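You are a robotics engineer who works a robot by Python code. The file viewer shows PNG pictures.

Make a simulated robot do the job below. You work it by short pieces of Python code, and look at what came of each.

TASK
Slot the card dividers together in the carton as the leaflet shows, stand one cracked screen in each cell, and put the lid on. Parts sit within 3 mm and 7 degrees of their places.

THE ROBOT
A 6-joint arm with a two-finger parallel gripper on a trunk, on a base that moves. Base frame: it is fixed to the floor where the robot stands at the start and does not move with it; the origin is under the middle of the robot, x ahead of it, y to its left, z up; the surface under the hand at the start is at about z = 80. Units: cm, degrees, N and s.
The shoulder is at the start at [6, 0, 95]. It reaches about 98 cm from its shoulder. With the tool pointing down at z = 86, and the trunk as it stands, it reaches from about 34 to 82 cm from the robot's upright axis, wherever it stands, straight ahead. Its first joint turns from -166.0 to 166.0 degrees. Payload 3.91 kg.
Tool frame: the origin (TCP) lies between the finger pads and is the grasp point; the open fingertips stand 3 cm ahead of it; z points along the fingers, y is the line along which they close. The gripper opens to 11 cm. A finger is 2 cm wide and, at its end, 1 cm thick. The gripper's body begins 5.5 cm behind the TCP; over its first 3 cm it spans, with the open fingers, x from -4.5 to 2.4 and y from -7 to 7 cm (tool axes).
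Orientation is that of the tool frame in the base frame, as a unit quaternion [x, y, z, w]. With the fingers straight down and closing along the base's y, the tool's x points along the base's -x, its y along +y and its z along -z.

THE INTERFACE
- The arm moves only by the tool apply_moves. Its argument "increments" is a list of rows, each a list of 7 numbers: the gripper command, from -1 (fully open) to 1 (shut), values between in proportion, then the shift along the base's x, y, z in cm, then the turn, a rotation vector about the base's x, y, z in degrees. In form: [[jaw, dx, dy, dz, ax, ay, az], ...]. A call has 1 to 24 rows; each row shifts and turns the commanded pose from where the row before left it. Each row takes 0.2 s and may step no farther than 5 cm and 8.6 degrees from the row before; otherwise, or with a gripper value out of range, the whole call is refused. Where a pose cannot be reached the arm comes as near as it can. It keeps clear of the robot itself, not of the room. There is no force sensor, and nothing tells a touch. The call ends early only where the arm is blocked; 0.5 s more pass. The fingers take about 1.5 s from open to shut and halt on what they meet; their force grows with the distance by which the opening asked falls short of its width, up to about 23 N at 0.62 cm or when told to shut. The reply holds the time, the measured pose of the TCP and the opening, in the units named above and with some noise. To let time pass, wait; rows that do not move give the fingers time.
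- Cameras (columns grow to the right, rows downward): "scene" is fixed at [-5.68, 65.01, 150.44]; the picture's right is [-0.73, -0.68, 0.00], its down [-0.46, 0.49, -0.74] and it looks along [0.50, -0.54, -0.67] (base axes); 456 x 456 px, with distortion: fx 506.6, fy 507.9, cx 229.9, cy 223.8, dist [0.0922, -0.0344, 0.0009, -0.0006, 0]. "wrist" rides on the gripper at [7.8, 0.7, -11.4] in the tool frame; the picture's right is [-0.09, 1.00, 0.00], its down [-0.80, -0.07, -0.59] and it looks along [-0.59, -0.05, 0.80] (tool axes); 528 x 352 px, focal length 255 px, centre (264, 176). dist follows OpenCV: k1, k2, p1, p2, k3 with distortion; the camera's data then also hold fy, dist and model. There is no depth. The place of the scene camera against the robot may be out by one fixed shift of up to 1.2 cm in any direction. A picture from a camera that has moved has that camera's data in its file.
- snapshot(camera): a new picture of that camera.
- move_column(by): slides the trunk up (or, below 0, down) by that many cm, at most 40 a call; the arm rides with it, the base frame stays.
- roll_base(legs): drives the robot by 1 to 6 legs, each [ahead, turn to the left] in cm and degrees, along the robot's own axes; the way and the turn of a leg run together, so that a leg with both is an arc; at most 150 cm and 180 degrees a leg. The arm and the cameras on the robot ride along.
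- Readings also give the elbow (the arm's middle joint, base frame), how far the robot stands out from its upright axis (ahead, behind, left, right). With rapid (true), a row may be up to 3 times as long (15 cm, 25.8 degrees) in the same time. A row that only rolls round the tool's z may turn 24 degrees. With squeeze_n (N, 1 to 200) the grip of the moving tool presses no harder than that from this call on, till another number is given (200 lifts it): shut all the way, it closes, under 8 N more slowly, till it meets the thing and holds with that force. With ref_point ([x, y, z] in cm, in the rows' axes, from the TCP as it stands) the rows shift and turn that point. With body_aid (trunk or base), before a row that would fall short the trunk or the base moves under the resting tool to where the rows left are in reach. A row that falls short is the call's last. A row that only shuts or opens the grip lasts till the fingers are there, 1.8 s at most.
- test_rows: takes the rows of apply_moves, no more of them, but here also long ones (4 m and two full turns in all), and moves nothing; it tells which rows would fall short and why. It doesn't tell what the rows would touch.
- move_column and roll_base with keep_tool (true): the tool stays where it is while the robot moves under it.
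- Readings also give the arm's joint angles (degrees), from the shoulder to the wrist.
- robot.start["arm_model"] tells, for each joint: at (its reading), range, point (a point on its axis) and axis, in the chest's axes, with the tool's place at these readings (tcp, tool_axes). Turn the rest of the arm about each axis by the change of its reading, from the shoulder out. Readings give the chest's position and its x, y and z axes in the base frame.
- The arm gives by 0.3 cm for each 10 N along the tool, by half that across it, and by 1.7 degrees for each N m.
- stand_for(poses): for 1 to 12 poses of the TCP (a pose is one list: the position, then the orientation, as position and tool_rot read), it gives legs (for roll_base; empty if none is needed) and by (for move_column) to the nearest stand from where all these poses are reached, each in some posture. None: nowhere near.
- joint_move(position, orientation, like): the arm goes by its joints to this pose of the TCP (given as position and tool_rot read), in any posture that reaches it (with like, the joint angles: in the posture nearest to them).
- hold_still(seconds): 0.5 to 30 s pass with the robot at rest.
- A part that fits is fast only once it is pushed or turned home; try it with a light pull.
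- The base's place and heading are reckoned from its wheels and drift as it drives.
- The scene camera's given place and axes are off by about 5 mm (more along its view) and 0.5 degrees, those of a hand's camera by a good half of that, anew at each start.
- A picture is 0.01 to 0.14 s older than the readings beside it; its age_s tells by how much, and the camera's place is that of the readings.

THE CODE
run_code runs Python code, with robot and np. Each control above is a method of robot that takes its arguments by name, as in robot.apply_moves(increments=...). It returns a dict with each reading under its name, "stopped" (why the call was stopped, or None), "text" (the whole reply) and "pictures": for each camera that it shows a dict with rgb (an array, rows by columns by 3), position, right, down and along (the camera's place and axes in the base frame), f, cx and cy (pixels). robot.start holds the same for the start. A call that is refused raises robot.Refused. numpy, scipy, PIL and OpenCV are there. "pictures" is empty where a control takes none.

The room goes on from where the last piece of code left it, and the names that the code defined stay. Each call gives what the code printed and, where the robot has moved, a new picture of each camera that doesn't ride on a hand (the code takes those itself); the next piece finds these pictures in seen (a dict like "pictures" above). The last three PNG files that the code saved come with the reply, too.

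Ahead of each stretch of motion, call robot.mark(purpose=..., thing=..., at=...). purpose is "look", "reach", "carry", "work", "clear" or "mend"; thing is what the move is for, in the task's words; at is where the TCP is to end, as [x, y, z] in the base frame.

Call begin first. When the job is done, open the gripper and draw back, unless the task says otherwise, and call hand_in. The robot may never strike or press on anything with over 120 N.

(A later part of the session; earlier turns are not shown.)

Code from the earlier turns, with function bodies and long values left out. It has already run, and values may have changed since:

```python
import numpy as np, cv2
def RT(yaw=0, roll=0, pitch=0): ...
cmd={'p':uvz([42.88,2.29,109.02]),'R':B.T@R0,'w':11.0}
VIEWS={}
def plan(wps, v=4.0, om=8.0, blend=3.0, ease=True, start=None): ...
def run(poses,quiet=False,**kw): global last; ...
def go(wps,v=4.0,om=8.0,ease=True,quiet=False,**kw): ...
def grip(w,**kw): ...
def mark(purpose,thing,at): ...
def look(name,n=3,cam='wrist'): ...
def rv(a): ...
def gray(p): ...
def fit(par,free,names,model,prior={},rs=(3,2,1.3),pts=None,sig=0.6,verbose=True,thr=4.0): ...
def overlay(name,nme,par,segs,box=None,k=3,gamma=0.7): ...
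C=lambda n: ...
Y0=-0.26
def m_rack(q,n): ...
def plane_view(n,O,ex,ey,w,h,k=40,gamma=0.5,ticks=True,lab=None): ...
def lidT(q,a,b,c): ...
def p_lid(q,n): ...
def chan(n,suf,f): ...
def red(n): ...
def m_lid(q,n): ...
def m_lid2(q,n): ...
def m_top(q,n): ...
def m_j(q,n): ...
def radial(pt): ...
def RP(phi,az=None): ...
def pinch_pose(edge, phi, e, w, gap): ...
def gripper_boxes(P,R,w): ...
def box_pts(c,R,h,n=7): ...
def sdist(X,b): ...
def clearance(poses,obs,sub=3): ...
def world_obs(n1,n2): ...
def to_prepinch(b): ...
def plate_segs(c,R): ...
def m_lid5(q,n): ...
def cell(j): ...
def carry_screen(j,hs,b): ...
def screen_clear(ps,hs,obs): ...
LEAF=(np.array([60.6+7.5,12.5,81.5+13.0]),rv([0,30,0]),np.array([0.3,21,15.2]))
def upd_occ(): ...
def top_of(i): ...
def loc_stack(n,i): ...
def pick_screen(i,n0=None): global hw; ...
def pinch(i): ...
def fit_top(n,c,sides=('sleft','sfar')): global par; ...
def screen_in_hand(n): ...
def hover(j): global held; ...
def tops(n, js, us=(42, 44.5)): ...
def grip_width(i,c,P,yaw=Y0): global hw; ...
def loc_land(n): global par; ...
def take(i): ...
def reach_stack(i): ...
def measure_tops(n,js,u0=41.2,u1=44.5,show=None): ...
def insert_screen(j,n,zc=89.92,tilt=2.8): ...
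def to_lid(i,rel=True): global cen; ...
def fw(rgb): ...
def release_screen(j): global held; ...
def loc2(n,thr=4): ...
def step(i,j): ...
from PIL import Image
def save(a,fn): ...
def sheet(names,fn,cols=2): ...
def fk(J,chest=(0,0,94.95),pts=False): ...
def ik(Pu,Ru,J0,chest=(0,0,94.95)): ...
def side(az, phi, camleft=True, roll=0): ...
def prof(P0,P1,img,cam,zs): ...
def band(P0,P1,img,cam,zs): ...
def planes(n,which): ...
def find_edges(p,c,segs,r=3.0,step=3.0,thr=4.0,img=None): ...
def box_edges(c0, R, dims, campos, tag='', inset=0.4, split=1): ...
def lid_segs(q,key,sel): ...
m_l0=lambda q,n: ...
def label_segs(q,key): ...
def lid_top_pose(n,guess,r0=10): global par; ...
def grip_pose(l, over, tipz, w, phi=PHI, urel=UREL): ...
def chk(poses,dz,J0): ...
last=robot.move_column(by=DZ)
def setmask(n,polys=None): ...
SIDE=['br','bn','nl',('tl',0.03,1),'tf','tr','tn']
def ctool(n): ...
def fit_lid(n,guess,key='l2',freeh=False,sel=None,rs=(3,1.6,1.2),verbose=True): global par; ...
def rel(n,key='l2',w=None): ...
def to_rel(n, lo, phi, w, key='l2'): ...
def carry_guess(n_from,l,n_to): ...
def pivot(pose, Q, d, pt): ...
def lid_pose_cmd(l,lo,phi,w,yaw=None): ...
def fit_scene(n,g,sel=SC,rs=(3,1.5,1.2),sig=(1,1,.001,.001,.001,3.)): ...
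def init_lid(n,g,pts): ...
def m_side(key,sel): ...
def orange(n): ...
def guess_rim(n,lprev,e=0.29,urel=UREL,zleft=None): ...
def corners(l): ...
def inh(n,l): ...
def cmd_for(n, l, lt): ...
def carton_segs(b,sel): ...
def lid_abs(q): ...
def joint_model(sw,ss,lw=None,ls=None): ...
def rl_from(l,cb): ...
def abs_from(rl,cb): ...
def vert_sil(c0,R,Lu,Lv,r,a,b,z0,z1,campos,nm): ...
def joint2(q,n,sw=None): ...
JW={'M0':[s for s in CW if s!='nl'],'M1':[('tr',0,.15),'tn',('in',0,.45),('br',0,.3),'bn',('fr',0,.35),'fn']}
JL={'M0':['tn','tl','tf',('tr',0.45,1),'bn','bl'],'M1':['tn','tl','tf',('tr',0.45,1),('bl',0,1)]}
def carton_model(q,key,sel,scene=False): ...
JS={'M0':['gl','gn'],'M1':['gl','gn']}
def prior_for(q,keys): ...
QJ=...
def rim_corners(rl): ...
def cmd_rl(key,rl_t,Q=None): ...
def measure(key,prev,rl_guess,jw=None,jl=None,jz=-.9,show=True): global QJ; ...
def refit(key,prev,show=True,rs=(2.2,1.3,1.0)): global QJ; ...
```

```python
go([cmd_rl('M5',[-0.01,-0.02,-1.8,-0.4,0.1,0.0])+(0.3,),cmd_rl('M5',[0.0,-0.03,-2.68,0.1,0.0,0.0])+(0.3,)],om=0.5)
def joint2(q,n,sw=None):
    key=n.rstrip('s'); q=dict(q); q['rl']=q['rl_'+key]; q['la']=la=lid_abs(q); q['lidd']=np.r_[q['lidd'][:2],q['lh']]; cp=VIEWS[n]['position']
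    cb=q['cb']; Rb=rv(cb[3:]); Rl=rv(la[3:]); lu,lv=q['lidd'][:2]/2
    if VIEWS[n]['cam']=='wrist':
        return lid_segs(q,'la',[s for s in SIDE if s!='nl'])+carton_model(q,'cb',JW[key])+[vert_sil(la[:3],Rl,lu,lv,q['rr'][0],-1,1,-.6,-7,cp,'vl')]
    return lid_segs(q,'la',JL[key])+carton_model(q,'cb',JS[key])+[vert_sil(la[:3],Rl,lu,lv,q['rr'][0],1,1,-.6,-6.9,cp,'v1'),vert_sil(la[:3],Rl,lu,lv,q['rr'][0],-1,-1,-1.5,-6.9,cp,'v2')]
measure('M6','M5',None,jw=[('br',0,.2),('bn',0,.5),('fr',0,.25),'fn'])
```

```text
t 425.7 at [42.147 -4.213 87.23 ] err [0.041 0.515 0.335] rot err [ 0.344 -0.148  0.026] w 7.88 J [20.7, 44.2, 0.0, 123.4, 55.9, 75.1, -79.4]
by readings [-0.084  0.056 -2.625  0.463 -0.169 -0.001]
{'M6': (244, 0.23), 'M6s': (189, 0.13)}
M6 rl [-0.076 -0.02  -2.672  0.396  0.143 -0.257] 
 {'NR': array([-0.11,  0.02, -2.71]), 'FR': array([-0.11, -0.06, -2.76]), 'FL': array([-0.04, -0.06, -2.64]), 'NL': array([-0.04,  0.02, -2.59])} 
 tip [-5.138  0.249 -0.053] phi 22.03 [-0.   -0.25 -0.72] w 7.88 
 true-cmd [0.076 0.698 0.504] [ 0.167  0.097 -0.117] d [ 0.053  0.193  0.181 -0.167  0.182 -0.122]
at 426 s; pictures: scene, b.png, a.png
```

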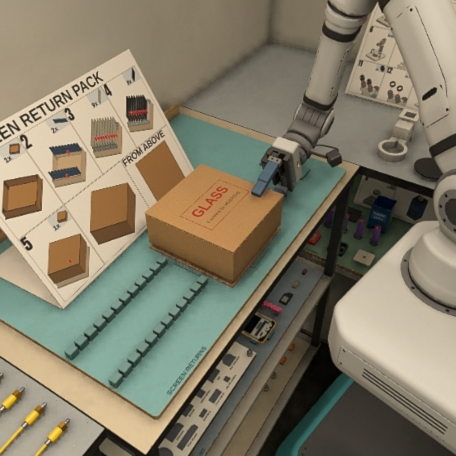

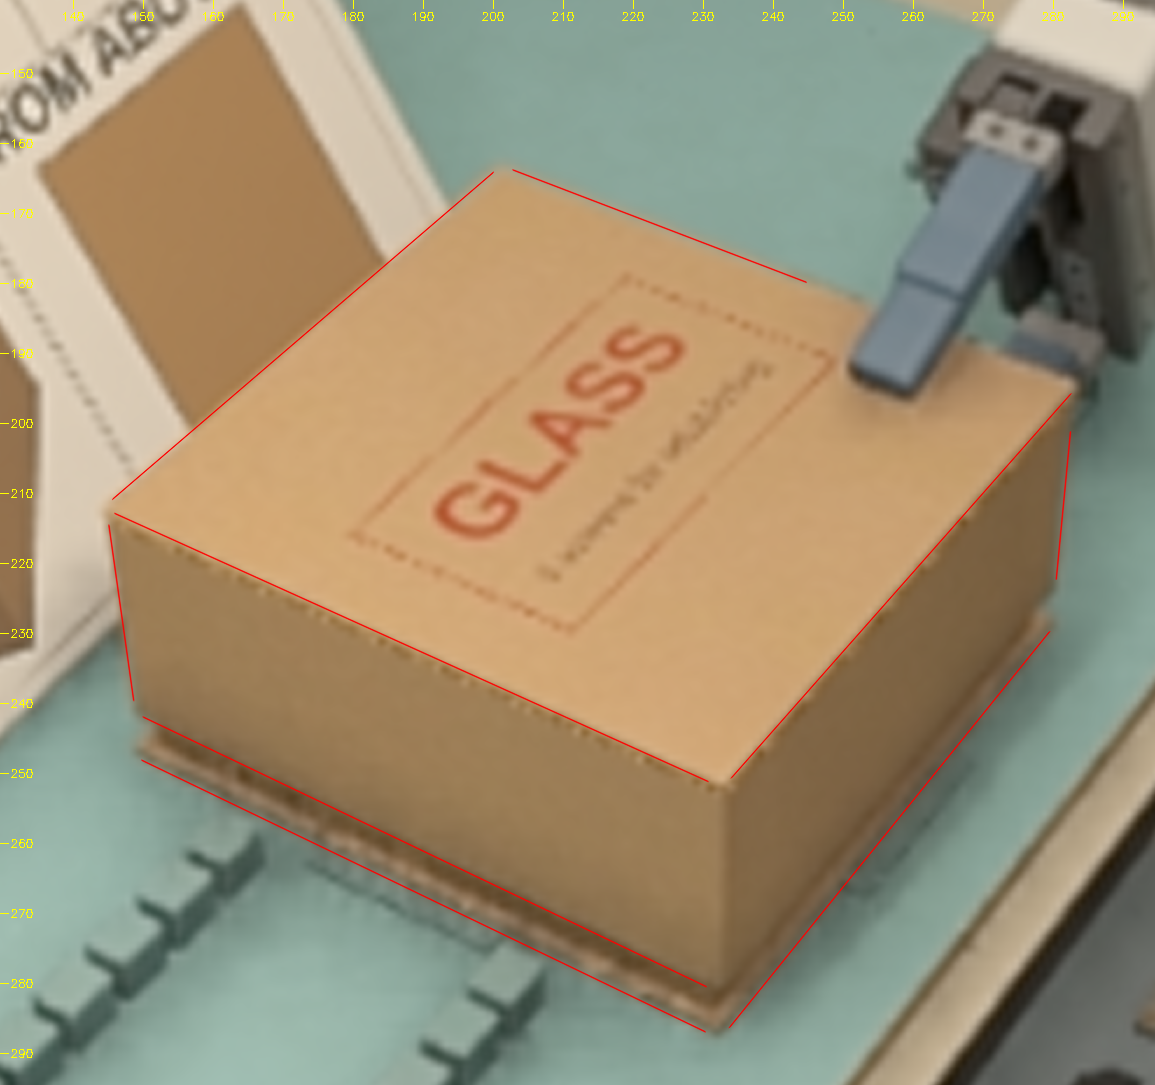

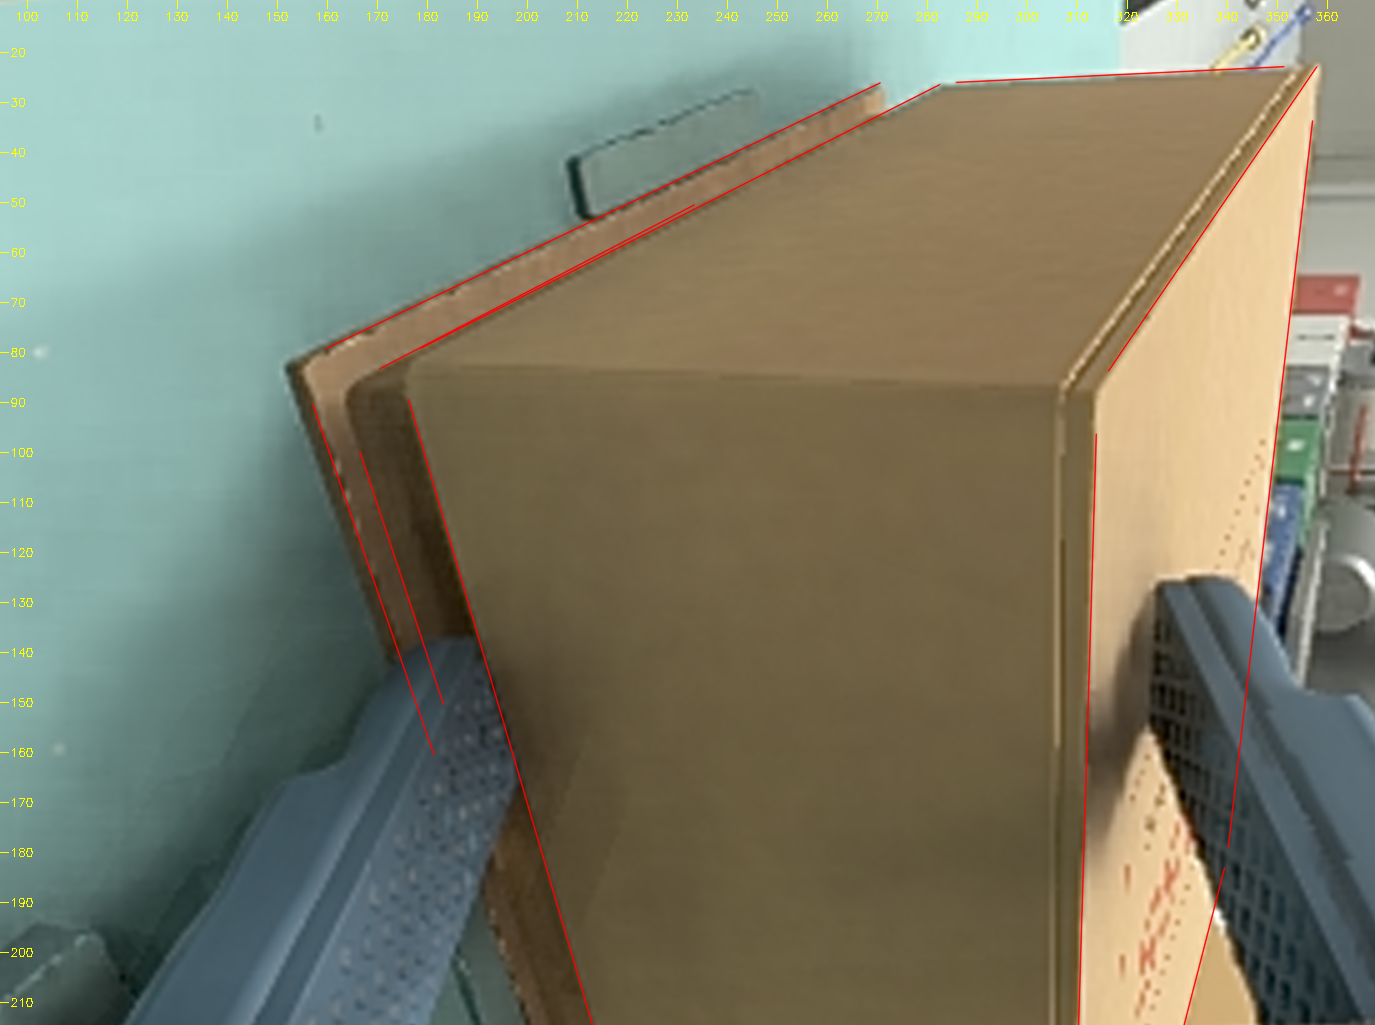

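```python
p0=cmd['p'].copy()
mark('clear','lid',p0+[0,-1.2,0.1])
grip(8.35,squeeze_n=200,quiet=True); print(last['width'])
go([(p0+[0,-0.5,0.0],cmd['R'],8.35,0.25),(p0+[0,-1.3,0.15],cmd['R'],8.35,0.6)])
look('M7',5); look('M7s',7,'scene'); setmask('M7'); gray(VIEWS['M7s'])
q=dict(QJ); q['d_M7']=q['d_M6'].copy(); q['rl_M7']=np.array([0,0,-3.88,0,0,0.]); JW['M7']=[('fr',0,.25),'fn']; JL['M7']=['tn','tl','tf',('tr',0.45,1)]; JS['M7']=JS['M6']
overlay('b.png','M7s',q,joint2(q,'M7s'),box=(130,140,295,295),k=7); overlay('a.png','M7',q,joint2(q,'M7'),box=(95,10,370,215),k=5)
```

```text
8.39
t 427.9 at [42.106 -5.723 87.36 ] err [-0.001  0.305  0.315] rot err [ 0.438 -0.158  0.021] w 8.39 J [22.2, 44.6, 0.0, 122.1, 54.2, 76.1, -78.7]
at 428 s; pictures: scene, b.png, a.png
```

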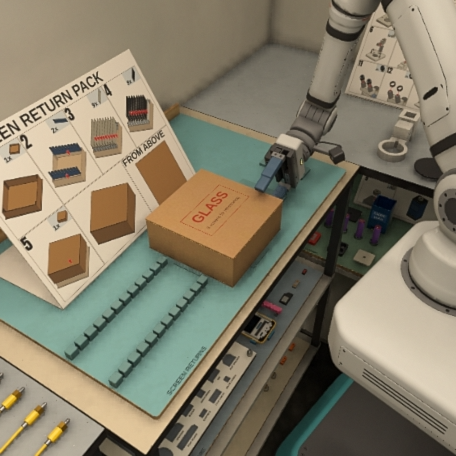

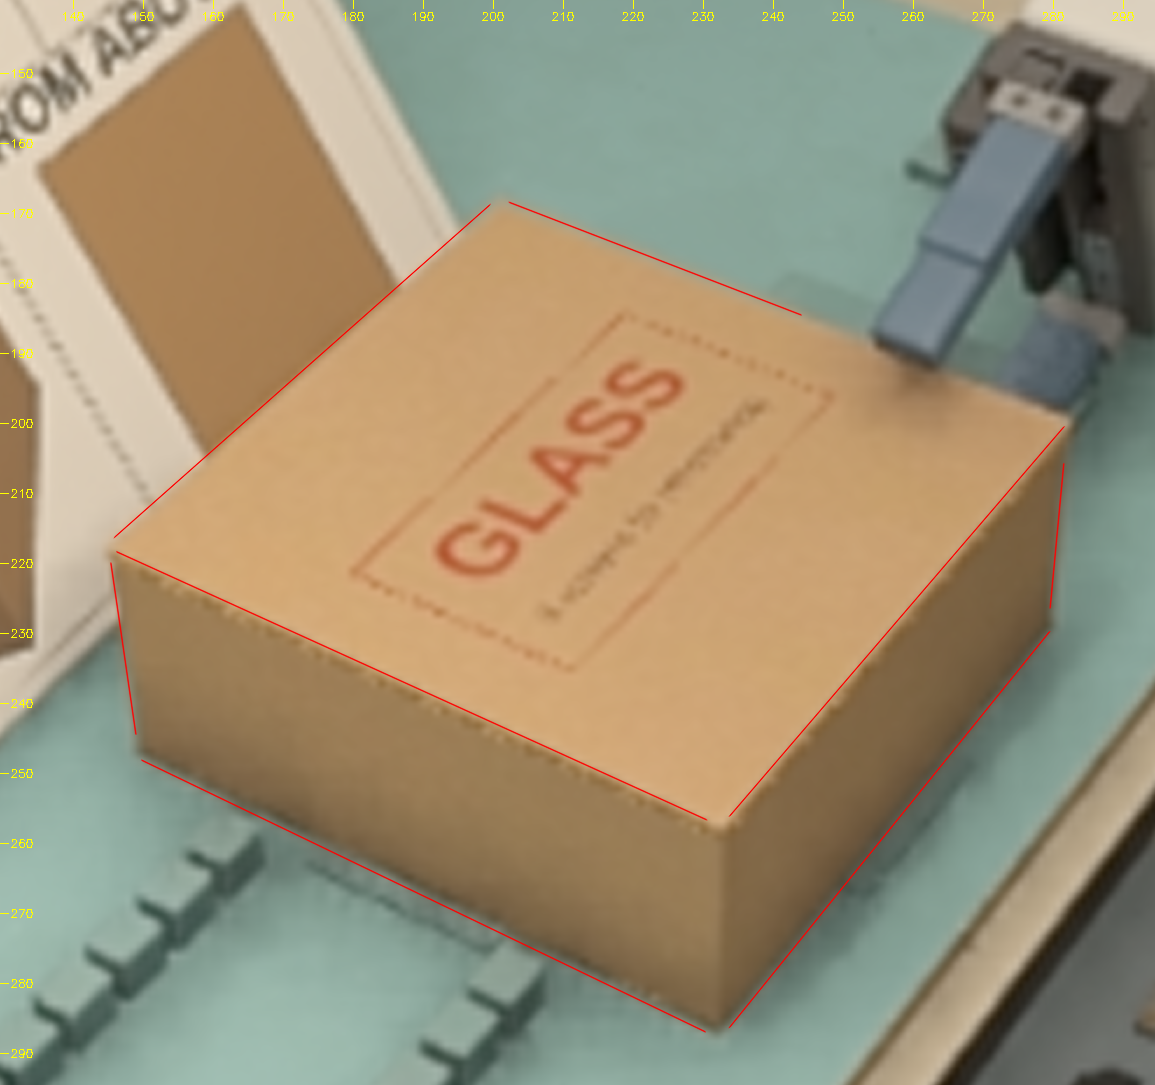

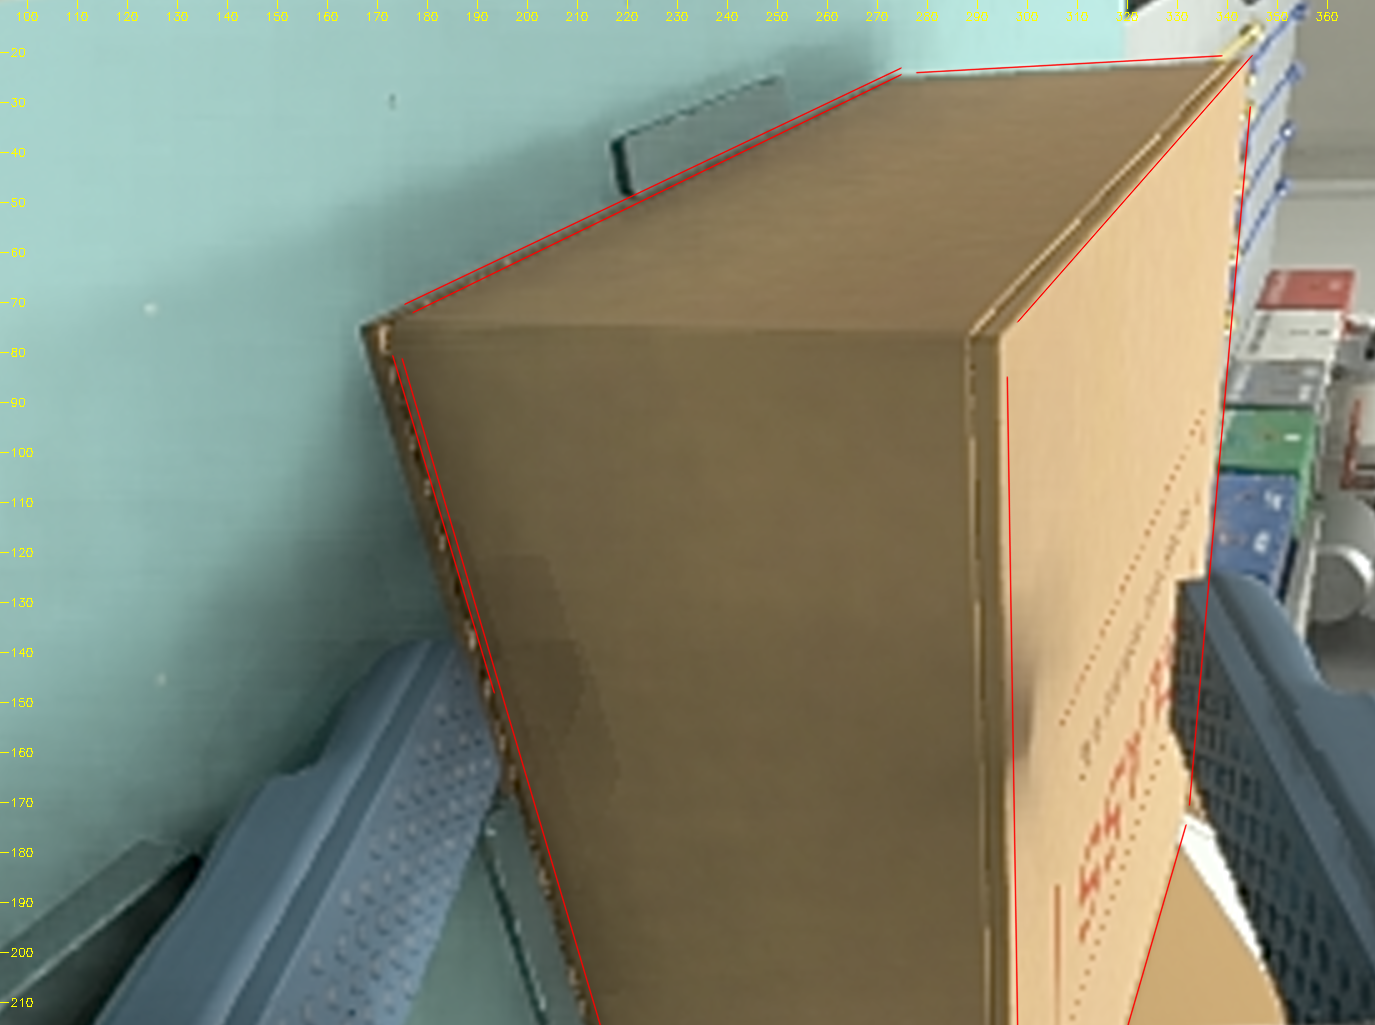

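```python
QJ=q; refit('M7','M6',show=False,rs=(1.6,1.1,1.0))
lidc=np.array([47.515,5.838,88.8])
obs={'lid':(lidc-[0,0,3.64],rv([0,0,-0.2]),np.array([9.5,9.1,3.7])),'leaf':LEAF,'riser':(np.array([46.9,-10.6,81.5]),np.eye(3),np.array([5.6,2.3,.5]))}
OFF=np.array([0.15,0.45,0.4])
p0=cmd['p'].copy()
wps=[(p0+[0.2,-0.4,3.0],side(89.8,25),8.0,2.0),(np.array([43.6,-4.9,95.2]),side(89.8,48),5.0,3.0),(np.array([47.0,4.0,93.9]),RT(Y0),0.0,3.0),(np.array([47.35,5.45,92.0]),RT(Y0),0.0,1.5)]
poses=plan(wps,om=7.5); print(len(poses))
sv=dict(cmd); cmd['p']=cmd['p']+OFF; cl=clearance([(a+OFF,b,c_) for a,b,c_ in poses],obs); cmd.update(sv); print(cl)
print(np.round(chk(poses,9.1,last['joint angles'])[:,:7],1)[::2])
assert cl['lid'][0]>0.3
mark('reach','lid',[47.35,5.45,91.2]); run(poses)
look('P0',3); look('P0s',7,'scene')
mark('work','lid',[47.35,5.45,90.6])
go([([47.35,5.45,90.6],RT(Y0),0.0,0.3)])
look('P1',3); look('P1s',7,'scene')
print(C('P0')['tool'][0],C('P1')['tool'][0])
d=np.abs(VIEWS['P1s']['rgb']-VIEWS['P0s']['rgb'])[150:300,135:295]; save(cv2.resize(d*8,None,fx=5,fy=5,interpolation=cv2.INTER_NEAREST),'b.png')
```

```text
{'M7': (227, 0.22), 'M7s': (158, 0.15)}
M7 rl [-0.056 -0.059 -3.984 -0.165  0.006 -0.22 ] 
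 {'NR': array([-0.09, -0.02, -3.96]), 'FR': array([-0.09, -0.09, -3.96]), 'FL': array([-0.02, -0.09, -4.01]), 'NL': array([-0.02, -0.02, -4.01])} 
 tip [-5.104 -1.177  0.956] phi 21.46 [-0.   -0.23 -0.66] w 8.39 
 true-cmd [0.117 0.626 0.365] [ 0.172 -0.03  -0.019] d [ 0.052  0.29   0.158 -0.221  0.07   0.028]
13
{'lid': (0.54, (12, 0)), 'leaf': (9, None), 'riser': (0.55, (0, 1))}
[[ 22.5  43.2 122.1  53.2  75.7 -77.4   0. ]
 [ 20.1  34.  123.8  50.4  71.4 -70.    0. ]
 [ 14.3  23.2 125.6  44.8  61.9 -58.    0. ]
 [  4.2  17.9 127.1  37.2  49.5 -43.3   0. ]
 [ -7.6  16.1 126.7  21.2  39.9 -19.9   0. ]
 [-18.2  17.8 124.5   1.   37.7   6.5   0. ]
 [-20.2  20.1 124.1   0.   35.7   9.3   0. ]]
t 430.9 at [47.568  5.913 92.2  ] err [0.218 0.463 0.2  ] rot err [ 0.228 -0.023  0.068] w 0.0 J [-20.6, 20.0, 0.0, 123.8, 0.4, 36.1, 9.4]
t 432.3 at [47.48   5.828 91.57 ] err [0.13  0.378 0.97 ] rot err [ 0.205 -0.251  0.068] w 0.0 J [-20.5, 20.8, 0.0, 123.9, 0.5, 35.0, 9.2]
[47.511  5.88  92.205] [47.443  5.761 91.595]
at 432 s; pictures: scene, b.png
```

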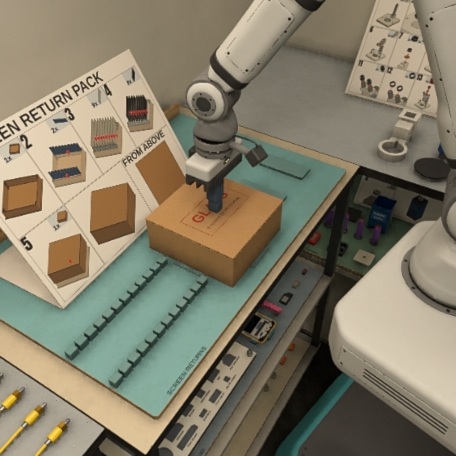

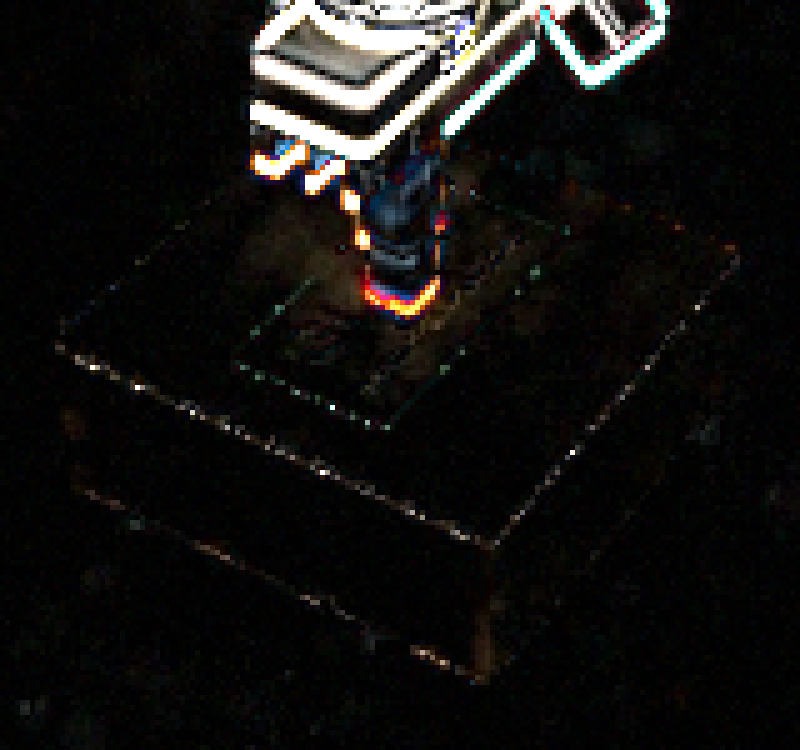

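```python
mark('clear','lid',[42,1,105])
go([([47.35,5.45,92.5],RT(Y0),0.0,0.8),([46.5,4.8,97],RT(Y0),5.0,2.5),([42,1,105],RT(Y0),11.0,3.5)])
look('F',5); look('Fs',7,'scene')
q=dict(QJ); q['rl_F']=np.array([0,0,-3.95,0,0,0.]); JL['F']=['tn','tl','tf','tr']; JS['F']=[]; JW['F']=[]
q=fit(q,['rl_F'],['Fs'],joint2,{'rl_F':(q['rl_F'].copy(),np.array([.3,.3,.1,1,1,1]))},rs=(1.6,1.1,1.0),thr=1.8); print(q['rl_F'],last['width'])
Image.fromarray(np.clip(VIEWS['Fs']['rgb'],0,255).astype(np.uint8)).resize((1140,1140),Image.LANCZOS).save('a.png')
save(cv2.resize(VIEWS['F']['rgb'],None,fx=2,fy=2,interpolation=cv2.INTER_CUBIC),'b.png')
d=np.abs(VIEWS['Fs']['rgb']/VIEWS['Fs']['rgb'][300:,:100].mean()-VIEWS['s0']['rgb']/VIEWS['s0']['rgb'][300:,:100].mean()); save(cv2.resize(d*500,None,fx=2,fy=2,interpolation=cv2.INTER_NEAREST),'c.png')
```

```text
t 434.5 at [ 41.997   1.462 105.36 ] err [-0.003  0.462  0.36 ] rot err [ 0.456 -0.045  0.068] w 10.98 J [-15.1, 0.0, 0.0, 125.1, 0.4, 54.7, 3.9]
{'Fs': (119, 0.08)}
[-0.087  0.038 -3.879 -0.152 -0.121 -0.055] 10.98
at 435 s; pictures: scene, a.png, b.png, c.png
```

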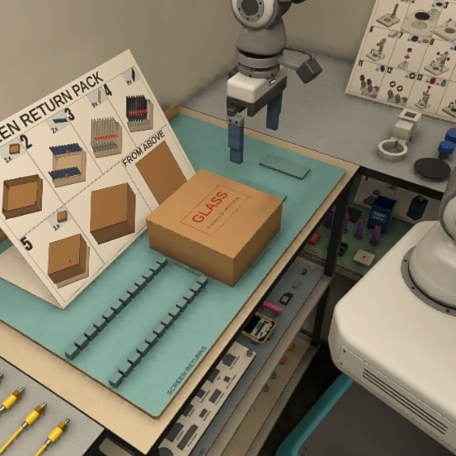

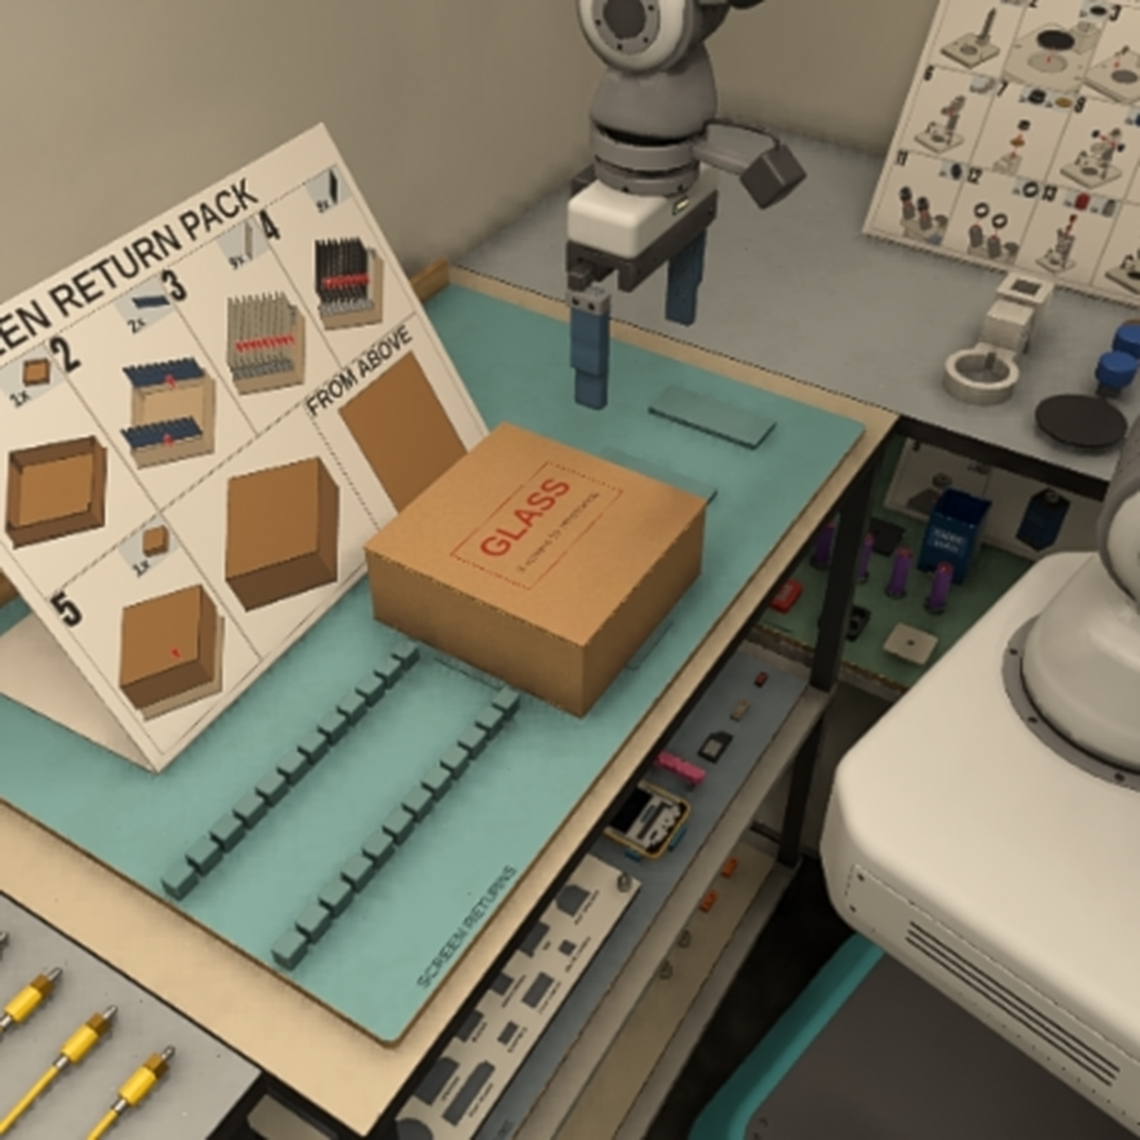

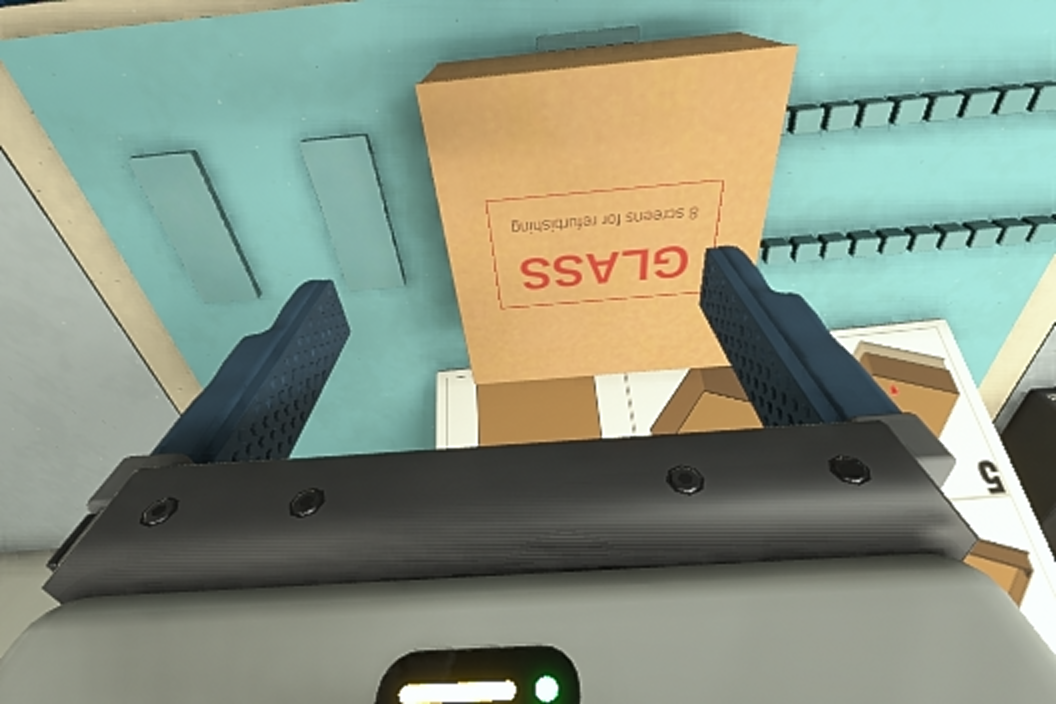

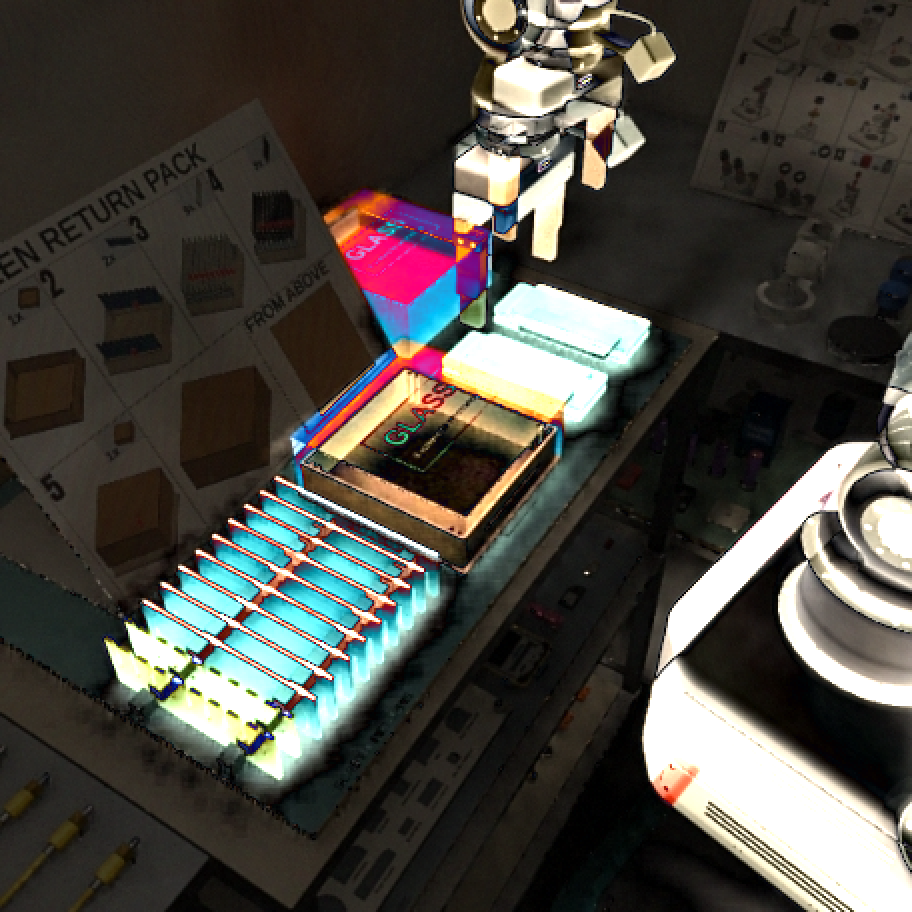

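Request:
hand_in()

```text
Handed in.
```

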